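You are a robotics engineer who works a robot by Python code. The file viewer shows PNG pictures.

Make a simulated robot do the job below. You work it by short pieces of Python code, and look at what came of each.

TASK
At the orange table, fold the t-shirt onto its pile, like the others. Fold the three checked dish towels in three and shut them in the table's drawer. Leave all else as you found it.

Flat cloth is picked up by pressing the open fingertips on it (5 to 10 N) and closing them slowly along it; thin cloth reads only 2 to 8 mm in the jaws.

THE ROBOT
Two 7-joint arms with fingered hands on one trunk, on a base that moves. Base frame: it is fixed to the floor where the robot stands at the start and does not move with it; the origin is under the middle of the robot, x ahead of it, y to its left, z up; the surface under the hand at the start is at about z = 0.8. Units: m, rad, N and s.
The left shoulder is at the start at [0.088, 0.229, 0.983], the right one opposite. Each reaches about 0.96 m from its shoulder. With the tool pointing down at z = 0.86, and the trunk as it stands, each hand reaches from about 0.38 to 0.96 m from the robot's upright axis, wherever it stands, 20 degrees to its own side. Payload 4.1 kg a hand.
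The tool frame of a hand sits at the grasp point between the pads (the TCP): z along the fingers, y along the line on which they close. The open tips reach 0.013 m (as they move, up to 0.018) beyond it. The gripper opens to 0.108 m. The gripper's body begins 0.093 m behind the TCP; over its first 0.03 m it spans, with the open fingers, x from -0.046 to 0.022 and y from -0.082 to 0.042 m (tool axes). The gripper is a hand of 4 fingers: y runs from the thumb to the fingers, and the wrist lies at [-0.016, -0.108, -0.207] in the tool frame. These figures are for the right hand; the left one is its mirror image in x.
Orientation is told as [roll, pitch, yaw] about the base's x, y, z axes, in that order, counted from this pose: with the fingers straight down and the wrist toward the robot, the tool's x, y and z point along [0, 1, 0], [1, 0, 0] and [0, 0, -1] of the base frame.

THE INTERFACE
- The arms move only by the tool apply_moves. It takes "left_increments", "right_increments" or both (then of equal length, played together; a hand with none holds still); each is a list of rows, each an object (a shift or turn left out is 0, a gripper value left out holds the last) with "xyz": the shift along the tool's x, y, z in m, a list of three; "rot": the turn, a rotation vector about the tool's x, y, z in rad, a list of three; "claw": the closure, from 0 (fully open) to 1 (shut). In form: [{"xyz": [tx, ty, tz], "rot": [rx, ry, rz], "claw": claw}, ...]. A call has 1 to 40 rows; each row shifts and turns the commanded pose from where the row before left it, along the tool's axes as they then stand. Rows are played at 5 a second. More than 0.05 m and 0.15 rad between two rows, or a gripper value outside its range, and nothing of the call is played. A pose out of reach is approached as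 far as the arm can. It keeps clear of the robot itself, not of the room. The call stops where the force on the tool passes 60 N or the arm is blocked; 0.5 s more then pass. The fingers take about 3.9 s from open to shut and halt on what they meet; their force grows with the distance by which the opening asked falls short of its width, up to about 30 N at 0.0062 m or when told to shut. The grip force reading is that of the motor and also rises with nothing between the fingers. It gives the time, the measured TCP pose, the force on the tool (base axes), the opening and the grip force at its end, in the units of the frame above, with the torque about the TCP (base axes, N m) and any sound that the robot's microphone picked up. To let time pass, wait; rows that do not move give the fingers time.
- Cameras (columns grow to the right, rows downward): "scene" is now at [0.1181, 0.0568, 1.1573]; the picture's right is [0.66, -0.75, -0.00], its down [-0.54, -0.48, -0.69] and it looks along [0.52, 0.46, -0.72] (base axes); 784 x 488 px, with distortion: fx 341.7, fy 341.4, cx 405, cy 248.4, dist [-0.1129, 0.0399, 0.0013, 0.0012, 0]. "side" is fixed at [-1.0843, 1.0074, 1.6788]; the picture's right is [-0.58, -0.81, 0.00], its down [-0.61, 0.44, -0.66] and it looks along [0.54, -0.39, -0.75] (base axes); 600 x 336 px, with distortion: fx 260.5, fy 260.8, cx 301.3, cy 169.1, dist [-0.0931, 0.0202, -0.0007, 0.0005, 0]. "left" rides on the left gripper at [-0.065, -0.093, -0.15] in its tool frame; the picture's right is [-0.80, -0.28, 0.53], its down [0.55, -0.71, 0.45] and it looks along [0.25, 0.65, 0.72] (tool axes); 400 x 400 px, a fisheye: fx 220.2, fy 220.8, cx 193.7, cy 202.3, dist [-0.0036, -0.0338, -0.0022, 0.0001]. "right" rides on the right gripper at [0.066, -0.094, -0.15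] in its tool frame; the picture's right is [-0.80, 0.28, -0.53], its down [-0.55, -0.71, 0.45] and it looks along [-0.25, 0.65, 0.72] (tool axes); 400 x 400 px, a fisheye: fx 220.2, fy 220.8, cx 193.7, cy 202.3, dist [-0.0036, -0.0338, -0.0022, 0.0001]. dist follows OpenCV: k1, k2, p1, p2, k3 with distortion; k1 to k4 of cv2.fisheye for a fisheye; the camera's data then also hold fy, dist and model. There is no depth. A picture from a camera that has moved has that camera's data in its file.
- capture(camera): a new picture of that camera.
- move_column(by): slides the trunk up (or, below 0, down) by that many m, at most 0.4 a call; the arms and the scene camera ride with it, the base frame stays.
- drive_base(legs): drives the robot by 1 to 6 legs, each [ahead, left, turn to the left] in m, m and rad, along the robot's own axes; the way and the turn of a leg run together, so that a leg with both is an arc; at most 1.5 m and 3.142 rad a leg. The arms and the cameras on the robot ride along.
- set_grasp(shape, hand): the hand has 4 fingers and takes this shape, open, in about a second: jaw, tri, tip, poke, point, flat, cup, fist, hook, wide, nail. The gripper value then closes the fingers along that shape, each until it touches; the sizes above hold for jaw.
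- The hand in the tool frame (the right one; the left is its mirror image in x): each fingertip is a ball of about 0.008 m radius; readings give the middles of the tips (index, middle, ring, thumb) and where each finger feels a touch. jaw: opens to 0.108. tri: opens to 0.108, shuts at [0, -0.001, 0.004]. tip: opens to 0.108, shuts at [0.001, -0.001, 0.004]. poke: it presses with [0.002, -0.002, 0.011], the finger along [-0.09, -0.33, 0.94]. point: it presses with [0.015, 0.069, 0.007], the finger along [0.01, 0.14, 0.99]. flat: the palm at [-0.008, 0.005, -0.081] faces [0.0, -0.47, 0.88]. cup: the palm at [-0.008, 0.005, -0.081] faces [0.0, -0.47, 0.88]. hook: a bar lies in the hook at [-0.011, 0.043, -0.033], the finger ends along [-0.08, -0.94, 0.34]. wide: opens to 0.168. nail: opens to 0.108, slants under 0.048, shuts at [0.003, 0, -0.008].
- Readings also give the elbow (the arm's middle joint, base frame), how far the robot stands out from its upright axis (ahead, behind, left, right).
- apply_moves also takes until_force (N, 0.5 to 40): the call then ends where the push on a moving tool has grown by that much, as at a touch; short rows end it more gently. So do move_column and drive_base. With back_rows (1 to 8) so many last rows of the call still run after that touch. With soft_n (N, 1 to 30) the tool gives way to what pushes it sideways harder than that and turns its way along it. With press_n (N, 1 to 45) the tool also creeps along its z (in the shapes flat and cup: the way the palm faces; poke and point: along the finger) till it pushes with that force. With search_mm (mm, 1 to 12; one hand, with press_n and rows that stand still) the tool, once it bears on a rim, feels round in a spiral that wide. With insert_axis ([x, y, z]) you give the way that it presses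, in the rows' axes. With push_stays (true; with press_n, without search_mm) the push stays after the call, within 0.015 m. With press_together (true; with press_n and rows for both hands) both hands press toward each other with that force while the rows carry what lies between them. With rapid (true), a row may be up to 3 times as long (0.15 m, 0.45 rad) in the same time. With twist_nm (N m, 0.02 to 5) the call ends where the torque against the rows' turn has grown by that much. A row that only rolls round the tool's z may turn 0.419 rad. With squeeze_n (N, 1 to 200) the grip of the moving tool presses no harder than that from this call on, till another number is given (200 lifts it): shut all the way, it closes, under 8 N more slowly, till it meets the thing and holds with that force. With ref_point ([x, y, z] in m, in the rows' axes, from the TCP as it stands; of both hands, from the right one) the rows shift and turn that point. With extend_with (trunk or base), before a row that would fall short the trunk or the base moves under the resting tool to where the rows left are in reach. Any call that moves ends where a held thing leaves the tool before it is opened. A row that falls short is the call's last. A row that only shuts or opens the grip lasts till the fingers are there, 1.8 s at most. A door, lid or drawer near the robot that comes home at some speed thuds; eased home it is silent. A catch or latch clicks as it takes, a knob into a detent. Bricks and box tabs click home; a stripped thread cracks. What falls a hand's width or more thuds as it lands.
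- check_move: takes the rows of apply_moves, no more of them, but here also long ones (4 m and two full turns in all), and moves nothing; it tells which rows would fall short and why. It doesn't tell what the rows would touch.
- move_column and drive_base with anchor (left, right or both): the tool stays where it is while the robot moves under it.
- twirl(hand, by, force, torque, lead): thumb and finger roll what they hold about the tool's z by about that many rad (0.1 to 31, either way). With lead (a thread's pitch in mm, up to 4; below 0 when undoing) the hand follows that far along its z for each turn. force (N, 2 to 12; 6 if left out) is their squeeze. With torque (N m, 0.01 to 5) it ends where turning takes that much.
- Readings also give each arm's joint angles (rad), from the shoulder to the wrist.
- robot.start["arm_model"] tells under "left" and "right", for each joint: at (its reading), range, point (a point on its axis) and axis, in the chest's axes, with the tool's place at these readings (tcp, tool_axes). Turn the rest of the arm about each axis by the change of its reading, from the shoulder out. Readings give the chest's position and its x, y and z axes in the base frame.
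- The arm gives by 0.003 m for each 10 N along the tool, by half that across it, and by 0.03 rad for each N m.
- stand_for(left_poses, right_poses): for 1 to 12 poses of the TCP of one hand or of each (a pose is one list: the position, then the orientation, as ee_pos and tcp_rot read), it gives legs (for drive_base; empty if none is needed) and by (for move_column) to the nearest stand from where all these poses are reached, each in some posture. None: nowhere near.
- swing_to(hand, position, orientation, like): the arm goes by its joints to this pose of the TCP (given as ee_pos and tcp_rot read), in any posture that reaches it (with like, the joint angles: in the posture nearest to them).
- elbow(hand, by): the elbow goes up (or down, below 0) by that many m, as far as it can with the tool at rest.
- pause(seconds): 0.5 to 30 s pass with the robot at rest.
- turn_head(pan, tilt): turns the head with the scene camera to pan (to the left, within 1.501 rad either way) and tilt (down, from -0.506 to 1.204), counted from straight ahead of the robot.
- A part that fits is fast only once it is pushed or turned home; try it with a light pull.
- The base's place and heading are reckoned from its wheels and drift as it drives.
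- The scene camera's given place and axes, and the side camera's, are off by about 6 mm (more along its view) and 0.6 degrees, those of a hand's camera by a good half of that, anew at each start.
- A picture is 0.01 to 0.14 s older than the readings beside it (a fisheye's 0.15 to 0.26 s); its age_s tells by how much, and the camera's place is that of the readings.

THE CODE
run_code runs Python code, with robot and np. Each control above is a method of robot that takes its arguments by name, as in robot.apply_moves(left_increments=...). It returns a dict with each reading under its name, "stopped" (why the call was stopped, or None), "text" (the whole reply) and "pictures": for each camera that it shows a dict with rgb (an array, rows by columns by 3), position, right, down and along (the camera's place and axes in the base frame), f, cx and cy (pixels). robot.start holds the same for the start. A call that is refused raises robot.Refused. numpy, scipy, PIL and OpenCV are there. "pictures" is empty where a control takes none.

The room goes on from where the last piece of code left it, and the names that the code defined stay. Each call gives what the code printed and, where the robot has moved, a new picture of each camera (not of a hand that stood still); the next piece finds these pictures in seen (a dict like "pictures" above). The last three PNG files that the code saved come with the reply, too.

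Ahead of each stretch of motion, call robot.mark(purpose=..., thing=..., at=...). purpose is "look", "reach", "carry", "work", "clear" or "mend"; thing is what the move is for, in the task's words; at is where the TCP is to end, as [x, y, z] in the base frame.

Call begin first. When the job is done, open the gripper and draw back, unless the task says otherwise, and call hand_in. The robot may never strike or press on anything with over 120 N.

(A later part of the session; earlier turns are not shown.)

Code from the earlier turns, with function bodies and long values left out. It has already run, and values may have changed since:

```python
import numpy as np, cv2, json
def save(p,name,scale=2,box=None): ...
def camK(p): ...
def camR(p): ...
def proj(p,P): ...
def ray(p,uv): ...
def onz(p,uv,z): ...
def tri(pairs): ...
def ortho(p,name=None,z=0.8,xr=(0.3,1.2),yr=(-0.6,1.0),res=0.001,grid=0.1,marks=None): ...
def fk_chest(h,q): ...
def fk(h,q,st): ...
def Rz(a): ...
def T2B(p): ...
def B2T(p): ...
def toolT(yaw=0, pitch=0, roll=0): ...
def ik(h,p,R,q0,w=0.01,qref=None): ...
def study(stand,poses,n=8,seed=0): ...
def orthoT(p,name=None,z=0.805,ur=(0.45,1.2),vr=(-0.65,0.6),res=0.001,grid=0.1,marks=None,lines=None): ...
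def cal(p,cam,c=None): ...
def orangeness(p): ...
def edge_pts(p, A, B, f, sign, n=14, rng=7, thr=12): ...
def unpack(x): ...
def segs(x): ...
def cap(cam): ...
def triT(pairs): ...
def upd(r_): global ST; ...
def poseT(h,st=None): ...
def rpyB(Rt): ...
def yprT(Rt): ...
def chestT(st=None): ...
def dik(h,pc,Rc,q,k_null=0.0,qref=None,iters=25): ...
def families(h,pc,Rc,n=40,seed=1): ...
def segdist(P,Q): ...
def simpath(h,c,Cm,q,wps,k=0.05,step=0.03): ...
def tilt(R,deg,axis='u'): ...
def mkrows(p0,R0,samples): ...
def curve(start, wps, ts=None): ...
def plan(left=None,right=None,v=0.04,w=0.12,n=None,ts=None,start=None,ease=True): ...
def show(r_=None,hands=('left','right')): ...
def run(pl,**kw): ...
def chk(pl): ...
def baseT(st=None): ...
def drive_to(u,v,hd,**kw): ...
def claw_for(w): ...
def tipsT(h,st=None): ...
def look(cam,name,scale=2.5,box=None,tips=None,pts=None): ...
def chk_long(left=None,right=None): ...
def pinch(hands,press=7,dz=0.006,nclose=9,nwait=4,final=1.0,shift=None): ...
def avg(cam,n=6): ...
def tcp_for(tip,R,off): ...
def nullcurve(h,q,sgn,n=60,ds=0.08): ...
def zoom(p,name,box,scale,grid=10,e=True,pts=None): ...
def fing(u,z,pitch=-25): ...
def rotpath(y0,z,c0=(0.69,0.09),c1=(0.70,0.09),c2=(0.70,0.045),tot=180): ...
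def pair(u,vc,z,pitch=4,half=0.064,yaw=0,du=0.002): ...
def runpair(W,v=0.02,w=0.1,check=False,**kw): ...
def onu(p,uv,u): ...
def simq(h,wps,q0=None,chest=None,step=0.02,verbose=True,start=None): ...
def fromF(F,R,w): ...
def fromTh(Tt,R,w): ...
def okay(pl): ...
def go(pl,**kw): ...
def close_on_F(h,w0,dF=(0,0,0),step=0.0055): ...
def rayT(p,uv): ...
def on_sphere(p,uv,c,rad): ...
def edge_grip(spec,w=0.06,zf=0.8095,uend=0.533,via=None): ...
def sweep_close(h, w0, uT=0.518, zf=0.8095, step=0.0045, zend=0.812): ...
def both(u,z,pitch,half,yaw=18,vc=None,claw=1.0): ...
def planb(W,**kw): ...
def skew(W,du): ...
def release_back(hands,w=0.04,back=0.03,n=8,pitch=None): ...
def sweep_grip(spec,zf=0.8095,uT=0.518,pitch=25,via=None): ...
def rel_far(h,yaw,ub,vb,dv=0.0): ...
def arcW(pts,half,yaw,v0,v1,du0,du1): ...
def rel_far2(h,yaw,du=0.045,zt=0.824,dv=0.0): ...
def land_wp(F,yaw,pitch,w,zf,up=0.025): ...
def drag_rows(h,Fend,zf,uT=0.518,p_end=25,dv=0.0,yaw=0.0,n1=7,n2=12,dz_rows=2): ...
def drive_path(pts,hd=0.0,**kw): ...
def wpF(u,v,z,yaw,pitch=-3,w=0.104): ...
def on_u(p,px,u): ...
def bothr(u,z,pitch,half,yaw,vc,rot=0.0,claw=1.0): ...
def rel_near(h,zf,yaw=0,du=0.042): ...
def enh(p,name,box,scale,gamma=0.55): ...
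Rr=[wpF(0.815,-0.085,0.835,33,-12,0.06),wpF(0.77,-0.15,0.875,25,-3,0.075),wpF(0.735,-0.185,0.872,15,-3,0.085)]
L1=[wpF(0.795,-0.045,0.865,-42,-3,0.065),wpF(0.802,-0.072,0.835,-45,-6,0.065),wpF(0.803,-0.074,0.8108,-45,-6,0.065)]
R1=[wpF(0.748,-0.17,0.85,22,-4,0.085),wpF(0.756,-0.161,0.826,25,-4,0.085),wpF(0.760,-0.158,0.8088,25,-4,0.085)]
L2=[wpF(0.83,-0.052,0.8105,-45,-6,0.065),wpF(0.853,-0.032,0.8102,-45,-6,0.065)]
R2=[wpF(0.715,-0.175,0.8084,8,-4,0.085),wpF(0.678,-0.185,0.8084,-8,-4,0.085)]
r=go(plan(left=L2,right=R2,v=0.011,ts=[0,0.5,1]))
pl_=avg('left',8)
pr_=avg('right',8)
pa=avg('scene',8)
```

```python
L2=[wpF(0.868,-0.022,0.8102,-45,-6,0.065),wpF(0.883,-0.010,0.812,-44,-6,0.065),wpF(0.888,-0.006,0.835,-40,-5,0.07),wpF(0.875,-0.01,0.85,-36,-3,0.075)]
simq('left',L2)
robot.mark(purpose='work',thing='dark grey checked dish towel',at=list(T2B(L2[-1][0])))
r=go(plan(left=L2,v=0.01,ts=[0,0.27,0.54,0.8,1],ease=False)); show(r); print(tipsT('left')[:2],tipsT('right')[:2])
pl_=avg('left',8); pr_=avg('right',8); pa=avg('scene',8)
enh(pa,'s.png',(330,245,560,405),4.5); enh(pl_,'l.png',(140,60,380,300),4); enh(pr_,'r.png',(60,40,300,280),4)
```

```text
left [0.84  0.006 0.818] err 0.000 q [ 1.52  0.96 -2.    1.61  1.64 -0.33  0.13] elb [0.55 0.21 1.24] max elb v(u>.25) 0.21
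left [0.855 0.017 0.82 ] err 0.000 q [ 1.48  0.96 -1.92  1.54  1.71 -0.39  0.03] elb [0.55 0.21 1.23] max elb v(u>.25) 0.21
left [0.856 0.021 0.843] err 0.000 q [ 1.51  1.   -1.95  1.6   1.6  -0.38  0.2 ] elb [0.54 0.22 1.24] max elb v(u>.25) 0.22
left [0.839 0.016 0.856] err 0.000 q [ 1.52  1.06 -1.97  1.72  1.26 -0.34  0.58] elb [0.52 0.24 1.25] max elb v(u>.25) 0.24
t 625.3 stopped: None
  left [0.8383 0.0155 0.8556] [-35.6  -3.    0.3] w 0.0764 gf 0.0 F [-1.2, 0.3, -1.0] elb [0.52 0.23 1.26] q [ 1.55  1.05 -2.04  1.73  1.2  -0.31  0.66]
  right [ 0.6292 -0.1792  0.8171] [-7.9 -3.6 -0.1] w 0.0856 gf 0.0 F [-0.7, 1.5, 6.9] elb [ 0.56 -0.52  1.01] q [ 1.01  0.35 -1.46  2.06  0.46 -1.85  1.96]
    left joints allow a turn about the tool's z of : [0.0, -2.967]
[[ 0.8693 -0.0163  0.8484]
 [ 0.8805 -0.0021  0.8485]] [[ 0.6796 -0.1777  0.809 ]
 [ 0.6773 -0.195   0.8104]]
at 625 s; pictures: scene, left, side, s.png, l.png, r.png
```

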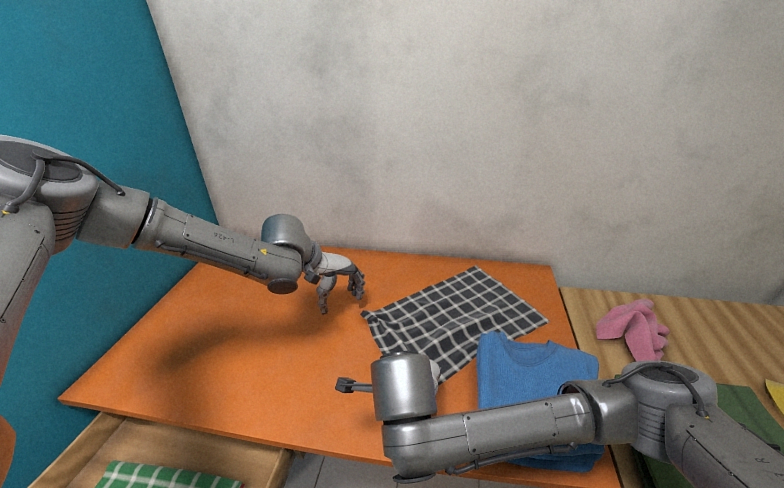

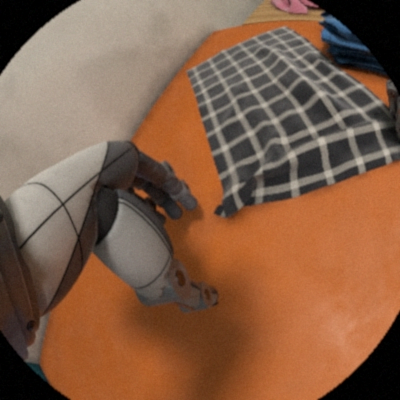

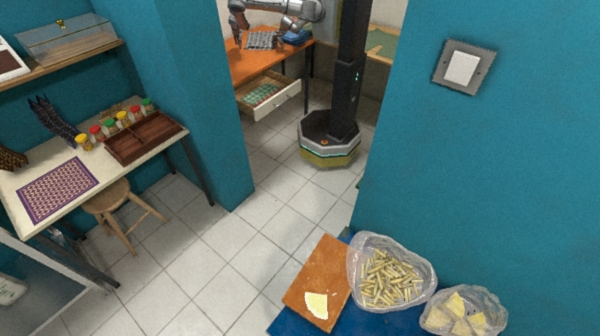

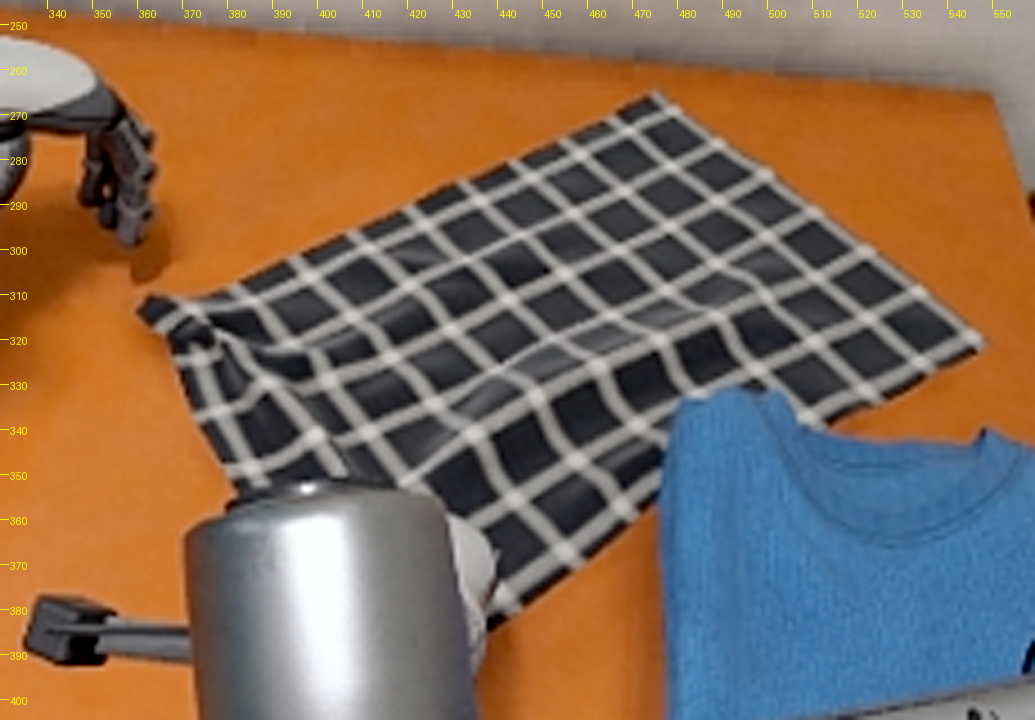

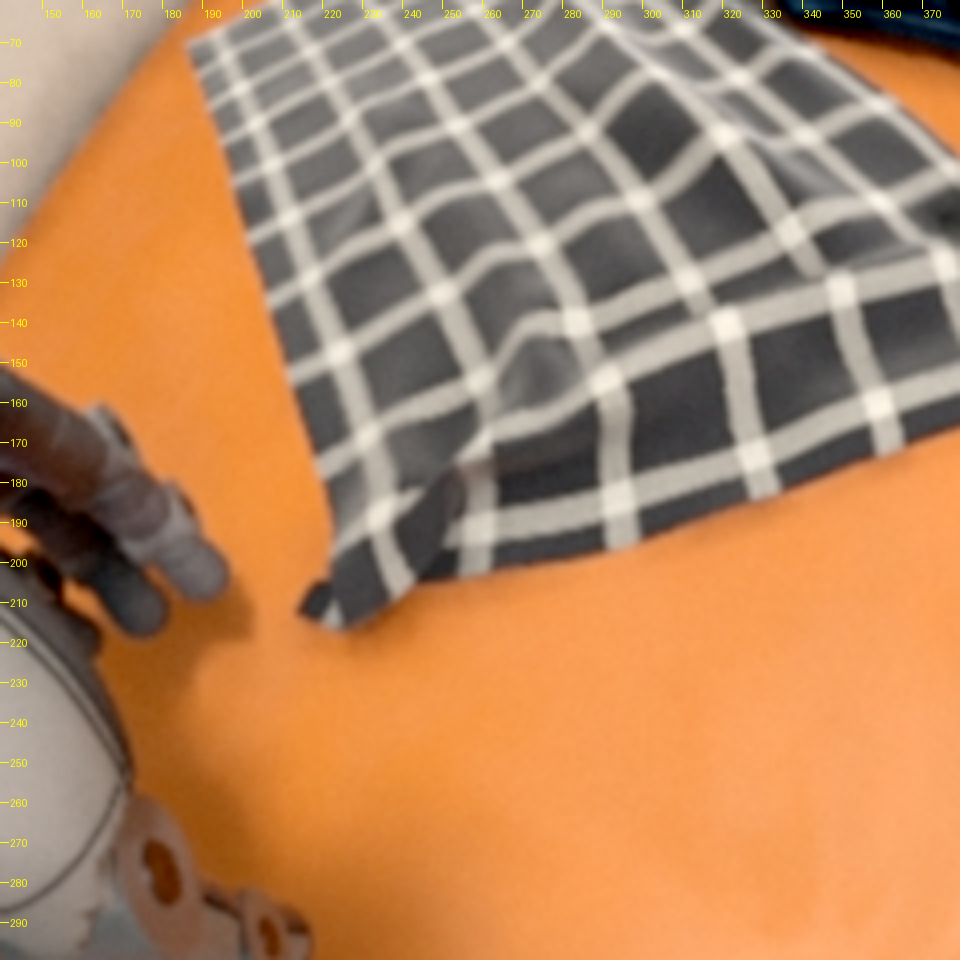

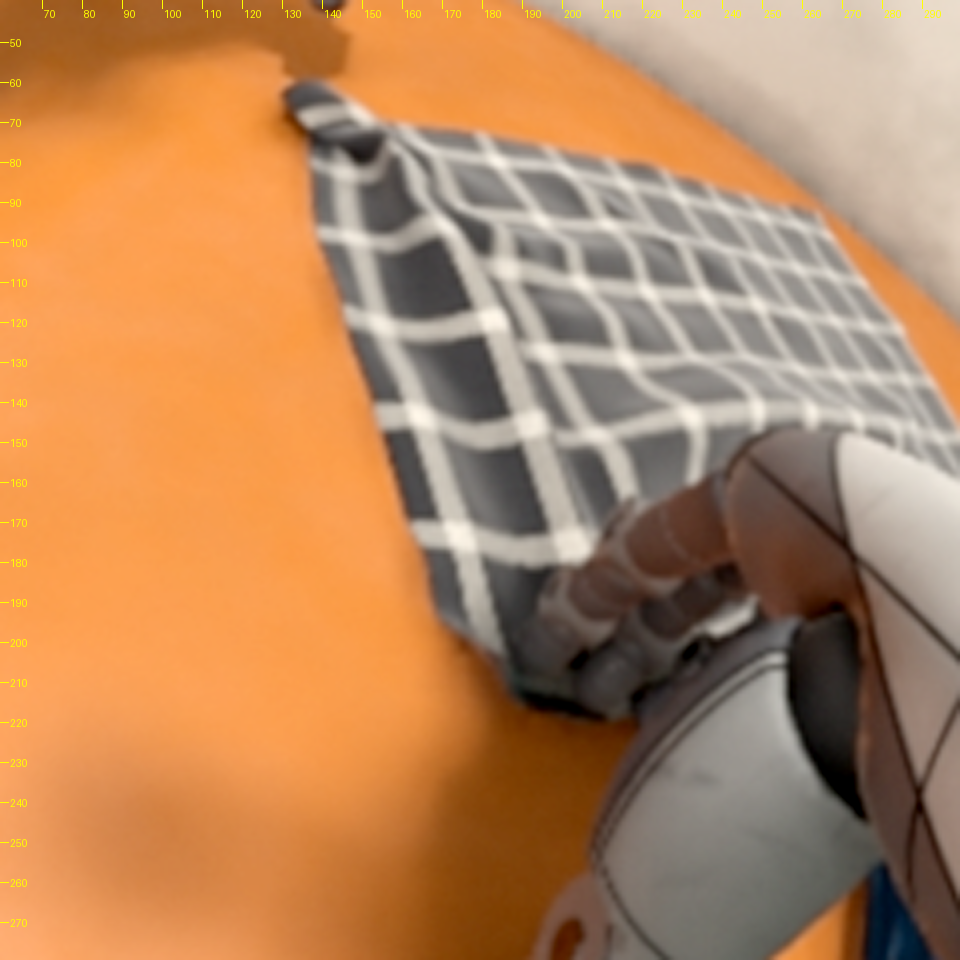

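```python
for nm,l,rr,s_ in [('tip',(213.5,212),(131,62),(360,314)),('s0hem',(222,214),(134,69),(365,318)),('x10',(234,188),(148,68),(374,313)),('x01',(258,191),(146,83),(374,324)),('x02',(294,185),(149,99),(380,336))]:
    X,e=triT([(pl_,l),(pr_,rr),(pa,s_)]); print(nm,np.round(X,3),e)
orthoT(pl_,'l.png',z=0.806,ur=(0.74,0.98),vr=(-0.2,0.05),res=0.0003,grid=0.02)
orthoT(pa,'o.png',z=0.804,ur=(0.48,1.15),vr=(-0.55,0.15),res=0.0007,grid=0.05)
```

```text
tip [ 0.861 -0.019  0.808] [0.0073 0.0017 0.0063]
s0hem [ 0.863 -0.027  0.793] [0.0033 0.003  0.006 ]
x10 [ 0.853 -0.052  0.817] [0.0013 0.0036 0.0024]
x01 [ 0.83  -0.06   0.805] [0.0017 0.0008 0.0011]
x02 [ 0.797 -0.08   0.805] [0.0005 0.0014 0.0016]
at 625 s; pictures: l.png, o.png
```

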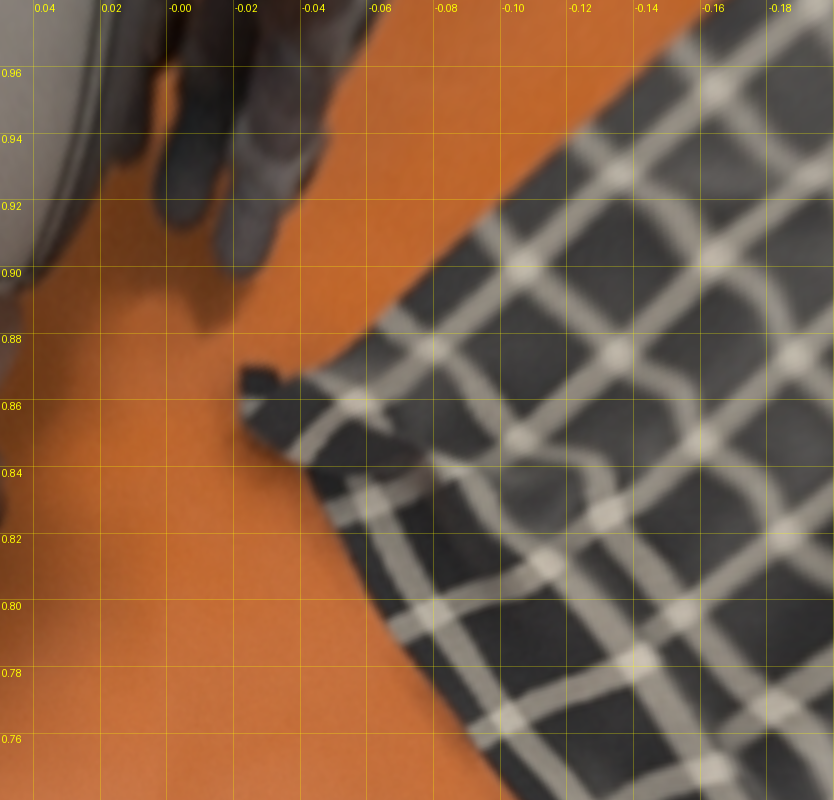

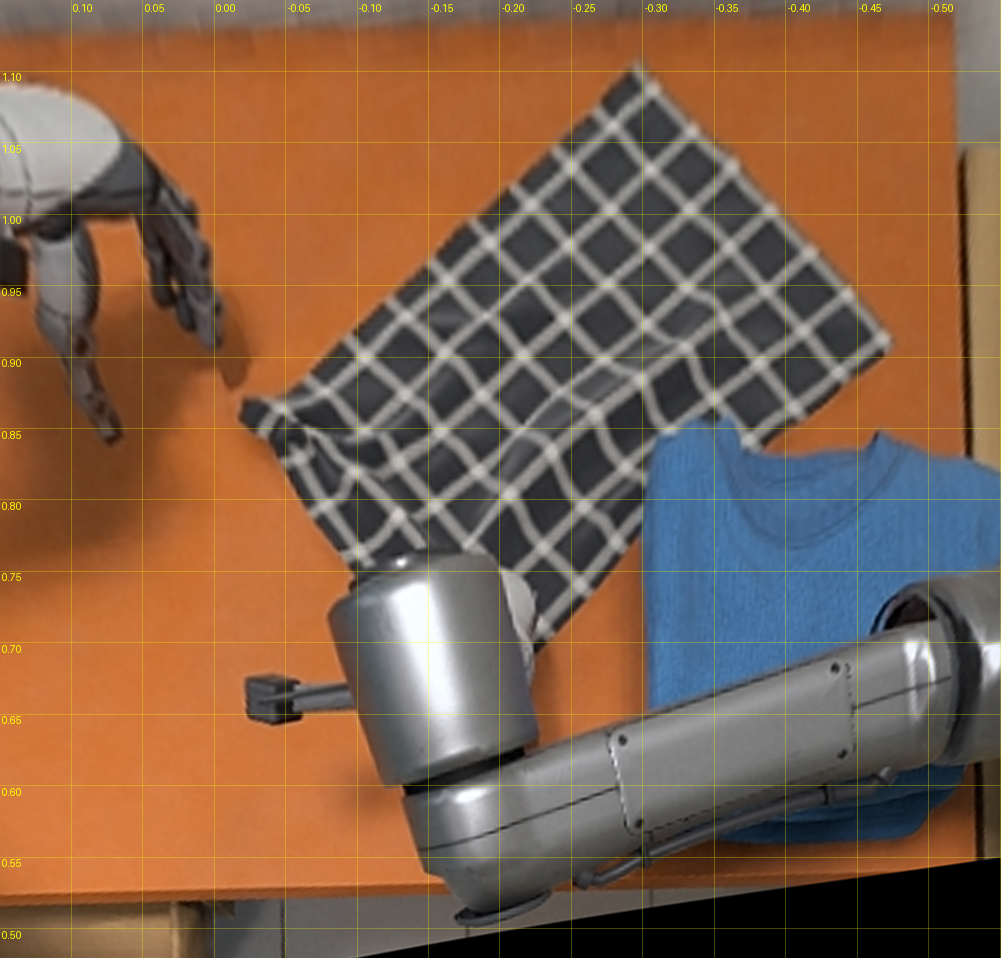

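```python
L1=[wpF(0.82,-0.058,0.838,-46,-4,0.08),wpF(0.809,-0.072,0.8088,-50,-4,0.085)]
L2=[wpF(0.775,-0.005,0.8086,-33,-4,0.085),wpF(0.72,0.035,0.8086,-16,-4,0.085),wpF(0.662,0.046,0.8086,-2,-4,0.085)]
R2=[wpF(0.678,-0.148,0.8086,5,-4,0.085),wpF(0.674,-0.131,0.8086,18,-4,0.085),wpF(0.667,-0.126,0.8086,28,-4,0.085)]
simq('left',L1+L2); simq('right',R2)
robot.mark(purpose='reach',thing='dark grey checked dish towel',at=list(T2B(L1[-1][0])))
r=go(plan(left=L1,v=0.018)); show(r,['left']); print(tipsT('left')[:3])
robot.mark(purpose='work',thing='dark grey checked dish towel',at=list(T2B(L2[-1][0])))
r=go(plan(left=L2,right=R2,v=0.015,ts=[0,0.36,0.7,1])); show(r); print(tipsT('left')[:2],tipsT('right')[:2])
pl_=avg('left',8); pr_=avg('right',8); pa=avg('scene',8)
orthoT(pa,'o.png',z=0.804,ur=(0.48,1.15),vr=(-0.5,0.2),res=0.0007,grid=0.05)
enh(pl_,'l.png',(100,40,380,320),3.5); enh(pr_,'r.png',(20,20,300,300),3.5)
```

```text
left [ 0.787 -0.024  0.845] err 0.000 q [ 1.53  1.07 -2.02  1.87  1.13 -0.32  0.6 ] elb [0.52 0.24 1.26] max elb v(u>.25) 0.24
left [ 0.777 -0.034  0.816] err 0.000 q [ 1.47  1.04 -2.01  1.85  1.09 -0.29  0.56] elb [0.53 0.23 1.23] max elb v(u>.25) 0.24
left [0.733 0.022 0.816] err 0.000 q [ 1.2   1.24 -1.76  2.02  0.72 -0.53  0.95] elb [0.46 0.3  1.2 ] max elb v(u>.25) 0.30
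left [0.672 0.049 0.816] err 0.000 q [ 0.98  1.35 -1.6   2.22  0.45 -0.78  1.32] elb [0.4  0.34 1.17] max elb v(u>.25) 0.34
left [0.612 0.048 0.816] err 0.000 q [ 0.82  1.38 -1.54  2.4   0.28 -1.05  1.61] elb [0.37 0.35 1.15] max elb v(u>.25) 0.35
right [ 0.629 -0.152  0.816] err 0.000 q [ 1.02  0.34 -1.46  2.04  0.44 -1.72  1.76] elb [ 0.57 -0.51  1.  ] max elb v(u>.25) -0.51
right [ 0.627 -0.146  0.816] err 0.000 q [ 1.03  0.38 -1.47  2.06  0.44 -1.57  1.57] elb [ 0.57 -0.53  1.01] max elb v(u>.25) -0.52
right [ 0.623 -0.149  0.816] err 0.000 q [ 1.03  0.43 -1.48  2.08  0.45 -1.45  1.43] elb [ 0.57 -0.55  1.02] max elb v(u>.25) -0.54
t 627.1 stopped: None
  left [ 0.7776 -0.0336  0.818 ] [-50.2  -3.7  -0.2] w 0.0848 gf 0.1 F [-0.3, 0.4, 2.5] elb [0.52 0.23 1.24] q [ 1.48  1.03 -2.03  1.84  1.09 -0.27  0.57]
    left joints allow a turn about the tool's z of : [0.0, -2.618]
[[ 0.8031 -0.0762  0.8105]
 [ 0.8171 -0.0657  0.8106]
 [ 0.8314 -0.0535  0.815 ]]
t 631.4 stopped: None
  left [0.6131 0.0463 0.8179] [-1.9 -3.2  0.2] w 0.0856 gf 0.0 F [0.7, 0.1, 5.9] elb [0.38 0.34 1.17] q [ 0.9   1.38 -1.64  2.39  0.24 -1.04  1.66]
  right [ 0.6243 -0.1491  0.8173] [28.1 -3.6  0.1] w 0.086 gf 0.0 F [0.2, 2.2, 4.6] elb [ 0.58 -0.55  1.05] q [ 1.11  0.45 -1.55  2.08  0.46 -1.39  1.51]
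    left joints allow a turn about the tool's z of : [1.047, -1.571]
    right joints allow a turn about the tool's z of : [1.571, -1.047]
[[0.6619 0.037  0.8108]
 [0.6639 0.0536 0.8113]] [[ 0.6642 -0.1182  0.8093]
 [ 0.6733 -0.1337  0.8097]]
at 631 s; pictures: scene, right, left, side, o.png, l.png, r.png
```

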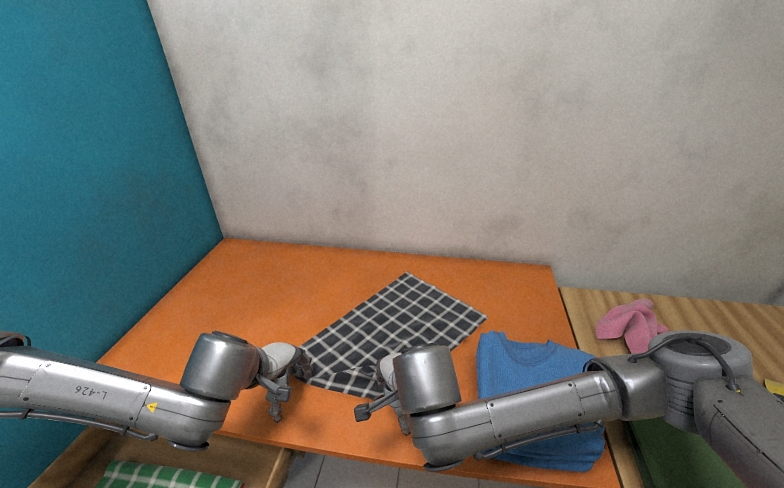

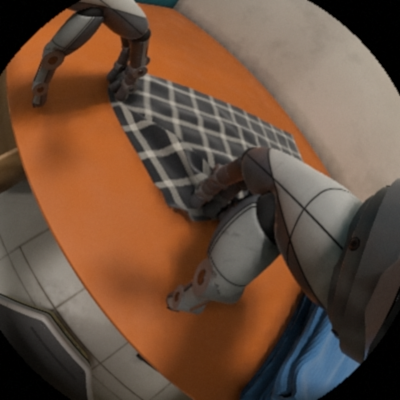

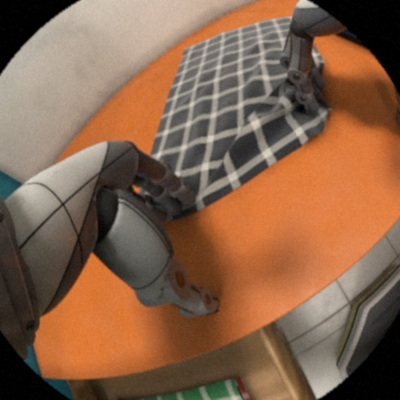

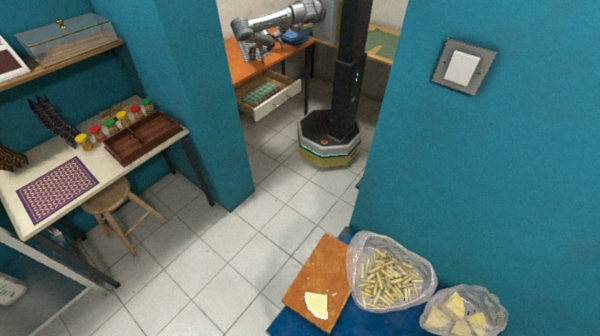

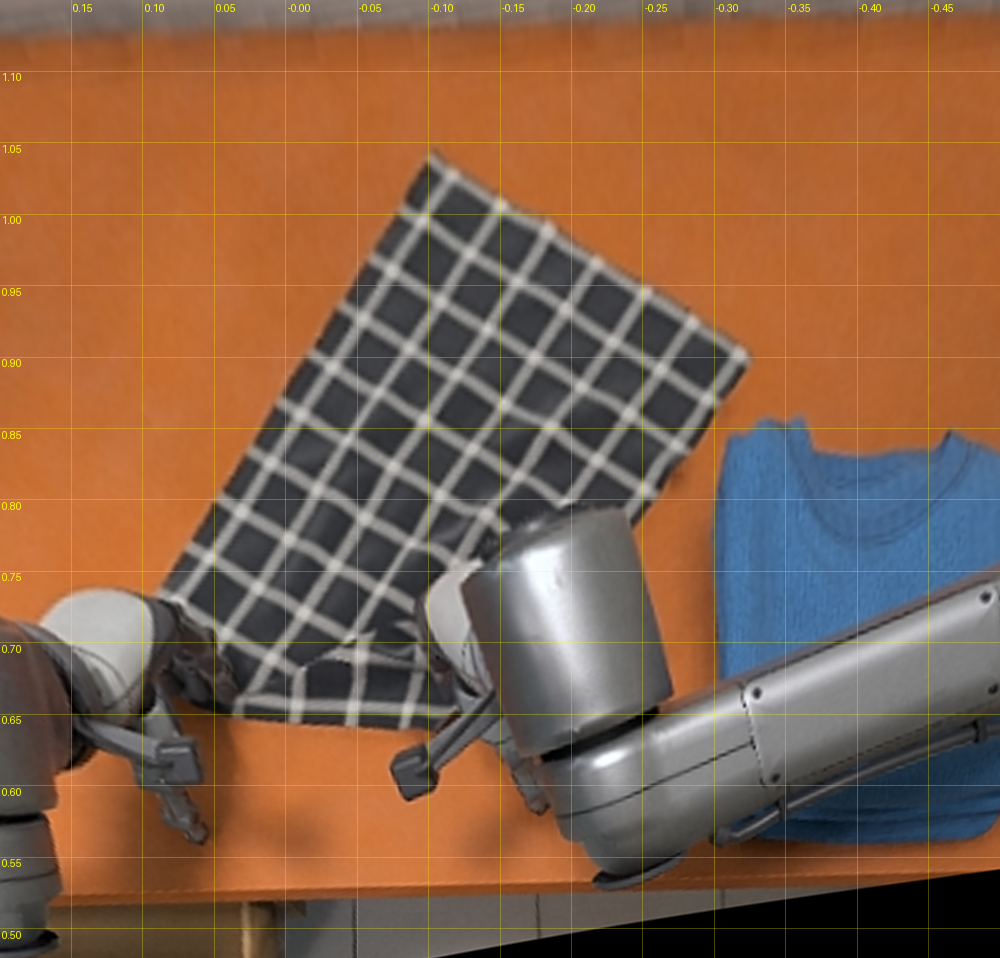

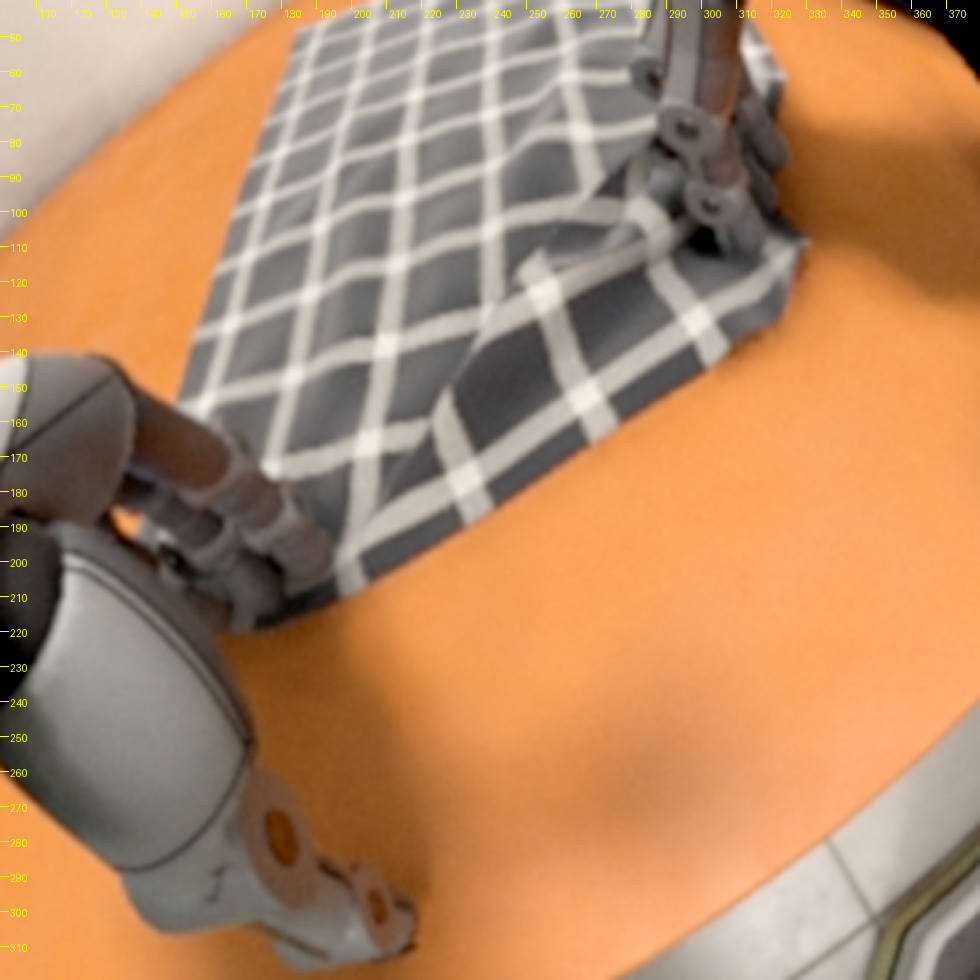

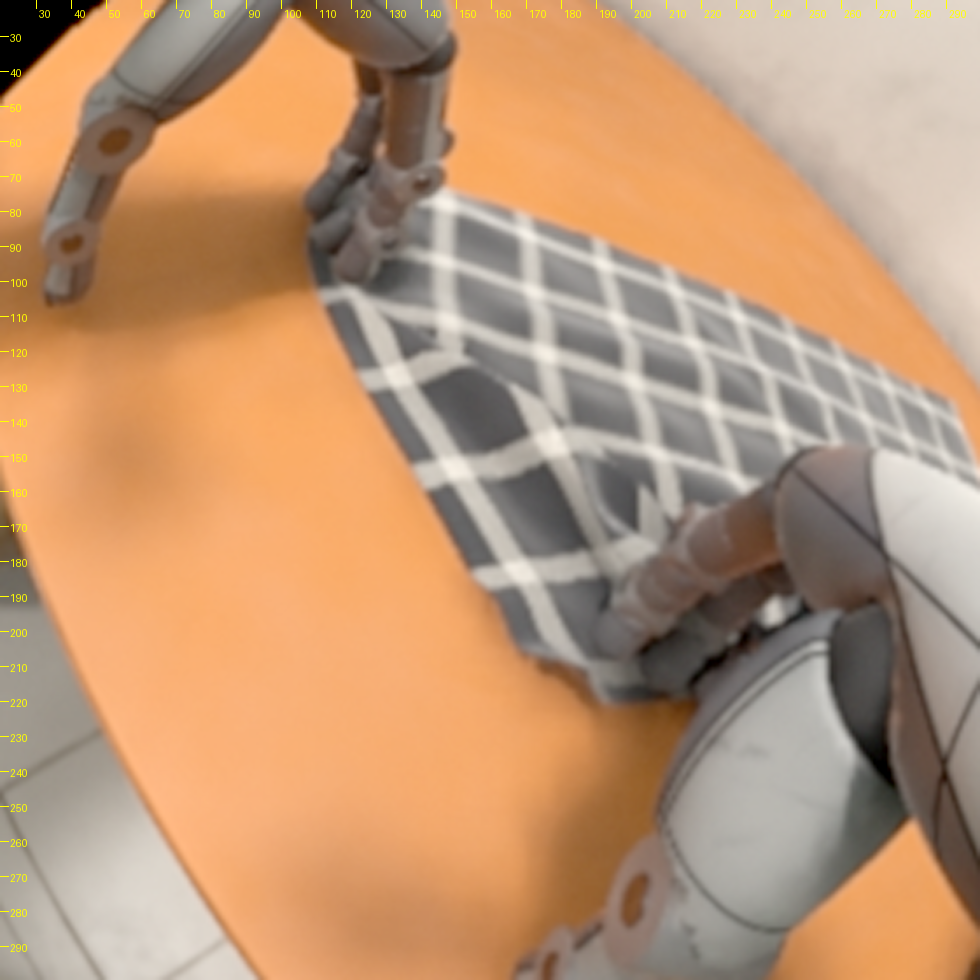

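```python
robot.mark(purpose='work',thing='dark grey checked dish towel',at=list(T2B([0.51,0.046,0.818])))
r=drive_to(0.040,-0.246,baseT()[1]); show(r); print(baseT()); print(tipsT('left')[:2],tipsT('right')[:2])
pl_=avg('left',8); pr_=avg('right',8); pa=avg('scene',8)
orthoT(pa,'o.png',z=0.803,ur=(0.48,1.05),vr=(-0.4,0.2),res=0.0006,grid=0.05)
orthoT(pl_,'l.png',z=0.803,ur=(0.5,0.74),vr=(-0.2,0.14),res=0.00035,grid=0.02)
orthoT(pr_,'r.png',z=0.803,ur=(0.5,0.74),vr=(-0.2,0.14),res=0.00035,grid=0.02)
```

```text
t 633.2 stopped: None
  left [0.5129 0.0468 0.8175] [-1.7 -3.4  0.2] w 0.0848 gf 0.2 F [-1.2, -0.7, 6.9] elb [0.28 0.34 1.17] q [ 0.9   1.38 -1.64  2.39  0.24 -1.04  1.66]
  right [ 0.5248 -0.1489  0.8168] [28.2 -3.8  0.2] w 0.0848 gf 0.1 F [-1.2, 1.0, 4.5] elb [ 0.48 -0.55  1.05] q [ 1.11  0.45 -1.55  2.08  0.47 -1.39  1.5 ]
(array([ 0.0369, -0.2462]), np.float64(1.1189874285686043))
[[0.5617 0.0377 0.8103]
 [0.561  0.0543 0.8106]] [[ 0.5647 -0.1179  0.8086]
 [ 0.5727 -0.1351  0.8099]]
at 634 s; pictures: scene, right, left, side, o.png, l.png, r.png
```

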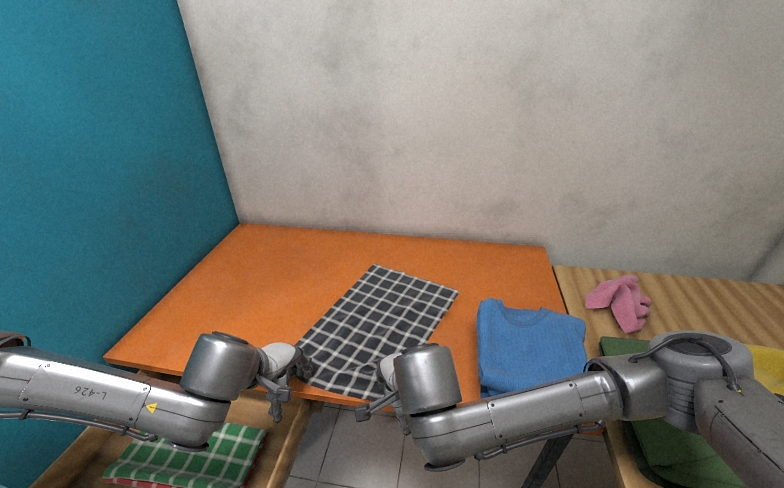

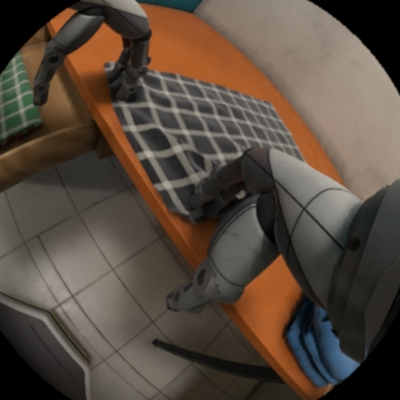

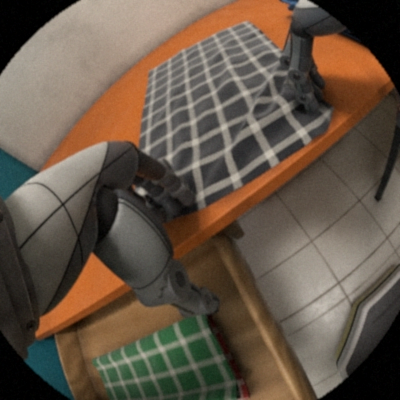

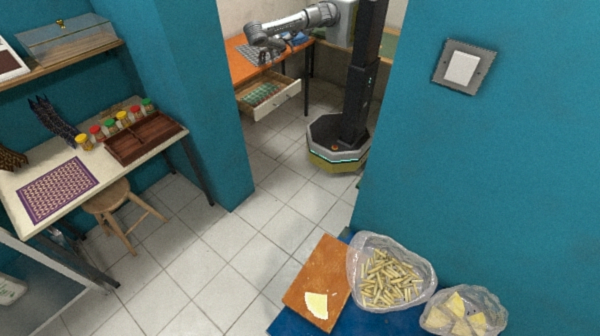

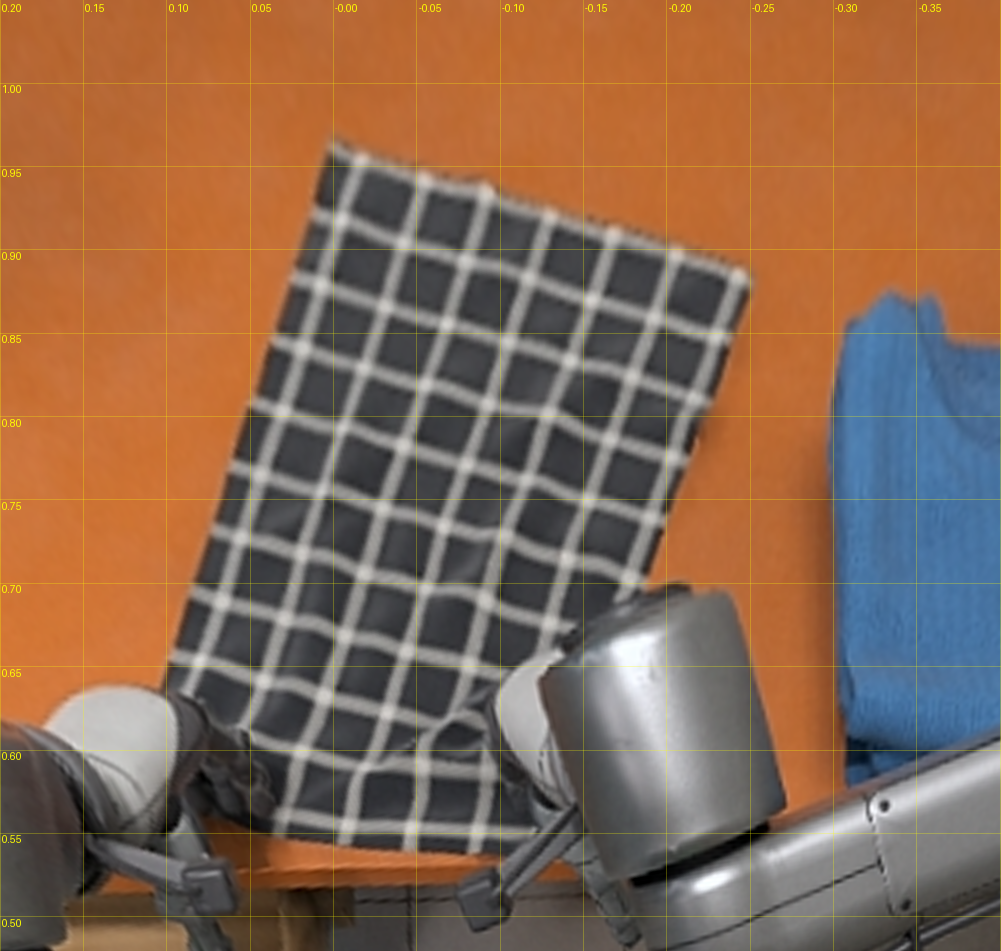

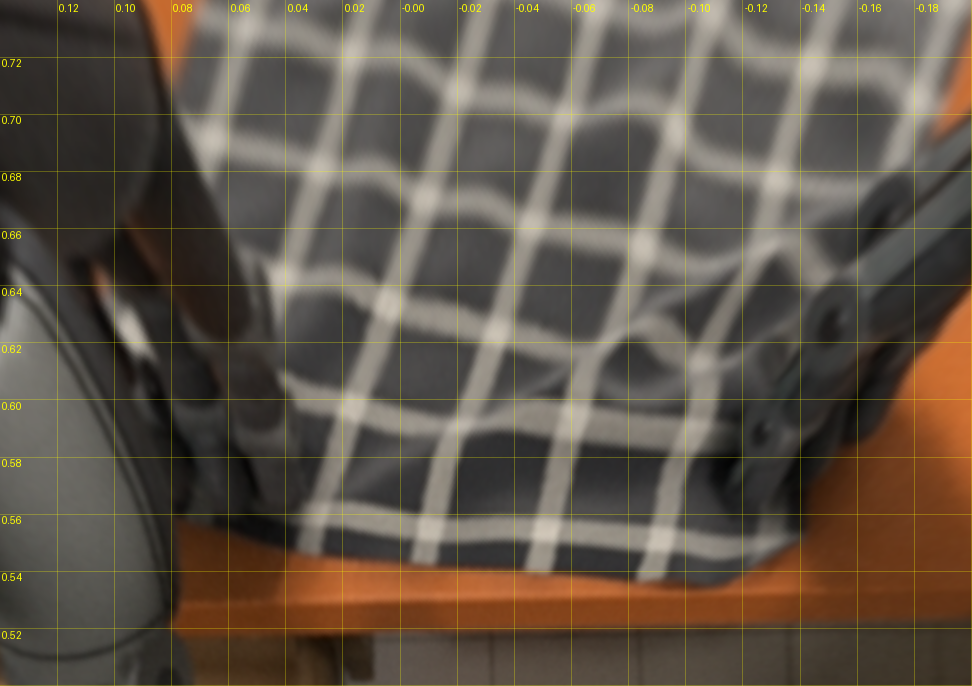

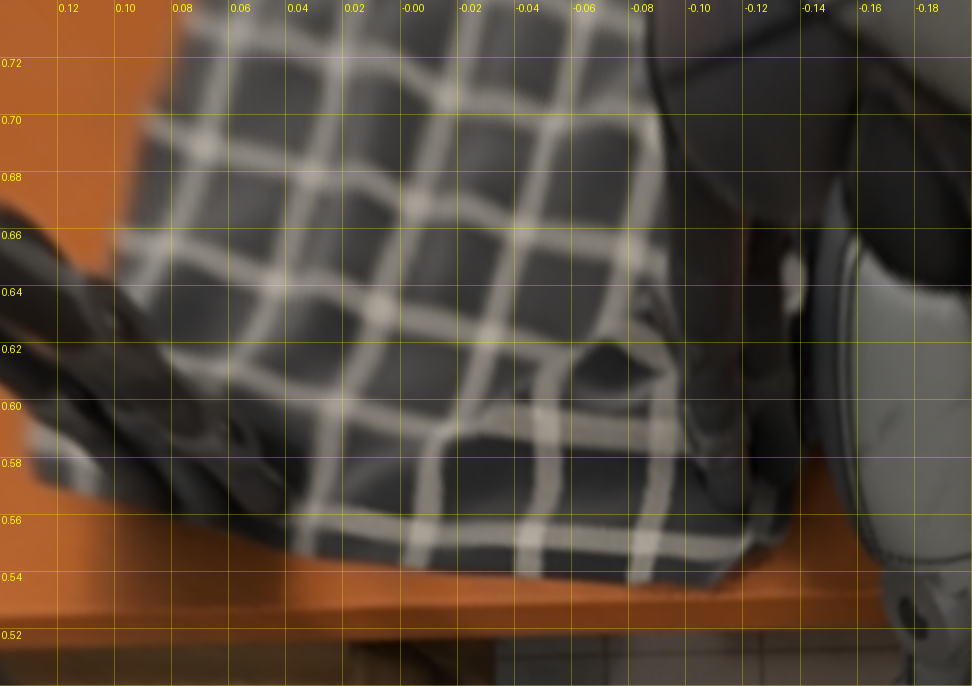

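```python
def sweep_pose(F,yaw,uT,zf,pitch=25):
    R=toolT(yaw,pitch); w=(F[0]-uT)/R[0,1]-0.016
    return (fromF([F[0],F[1],zf],R,w),R,claw_for(w)),w
pL,wL=sweep_pose((0.605,0.088),-11,0.516,0.8093); pR,wR=sweep_pose((0.578,-0.098),0,0.523,0.8090)
up=lambda p,dz,du=0.0:(p[0]+[du,0,dz],p[1],p[2])
L=[wpF(0.568,0.052,0.826,-3,2,0.085),up(pL,0.02,-0.004),pL]
Rr=[wpF(0.570,-0.122,0.83,20,2,0.072),up(pR,0.022,-0.002),pR]
simq('left',L); simq('right',Rr); print(wL,wR)
robot.mark(purpose='reach',thing='dark grey checked dish towel',at=list(T2B(pL[0])))
r=go(plan(left=L,right=Rr,n=13,v=0.016,ts=[0,0.3,0.75,1])); show(r); print(tipsT('left'),tipsT('right'))
pl_=avg('left',4); pr_=avg('right',4)
enh(pl_,'l.png',(140,60,400,320),3.5); enh(pr_,'r.png',(0,60,260,320),3.5)
```

```text
left [0.518 0.055 0.828] err 0.000 q [ 0.83  1.42 -1.6   2.4   0.11 -1.    1.69] elb [0.26 0.35 1.17] max elb v(u>.25) 0.35
left [0.555 0.097 0.812] err 0.000 q [ 0.4   1.43 -1.28  2.08 -0.71 -0.64  2.07] elb [0.19 0.37 1.13] max elb v(u>.25) -9.00
left [0.559 0.097 0.792] err 0.000 q [ 0.37  1.38 -1.25  2.02 -0.74 -0.63  2.07] elb [0.19 0.36 1.11] max elb v(u>.25) -9.00
right [ 0.529 -0.137  0.832] err 0.000 q [ 1.08  0.39 -1.54  2.09  0.35 -1.55  1.63] elb [ 0.48 -0.53  1.03] max elb v(u>.25) -0.53
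right [ 0.547 -0.098  0.822] err 0.000 q [ 0.96  0.12 -1.65  1.81 -0.13 -1.87  1.87] elb [ 0.44 -0.44  0.96] max elb v(u>.25) -0.44
right [ 0.549 -0.098  0.8  ] err 0.000 q [ 0.93  0.12 -1.66  1.75 -0.17 -1.82  1.87] elb [ 0.43 -0.44  0.95] max elb v(u>.25) -0.44
0.08403862611339077 0.04468578554293697
t 637.6 stopped: None
  left [0.5602 0.097  0.7926] [-11.   25.1   0.2] w 0.0856 gf 0.1 F [-2.2, 2.1, 1.3] elb [0.2  0.36 1.12] q [ 0.47  1.4  -1.39  2.01 -0.78 -0.66  2.15]
  right [ 0.5491 -0.0987  0.7999] [-0.1 25.   0. ] w 0.0448 gf 0.0 F [-1.0, 2.4, 2.1] elb [ 0.45 -0.44  0.98] q [ 1.02  0.13 -1.74  1.77 -0.07 -1.84  1.99]
    left joints allow a turn about the tool's z of : [0.349, -1.222]
    right joints allow a turn about the tool's z of : [0.349, -2.793]
[[0.6045 0.0806 0.8096]
 [0.6081 0.0967 0.8107]
 [0.6098 0.1165 0.8141]
 [0.5182 0.1116 0.7687]] [[ 0.5778 -0.0907  0.8098]
 [ 0.5788 -0.1091  0.8092]
 [ 0.5773 -0.1269  0.8114]
 [ 0.5225 -0.1018  0.7835]]
at 638 s; pictures: scene, right, left, side, l.png, r.png
```

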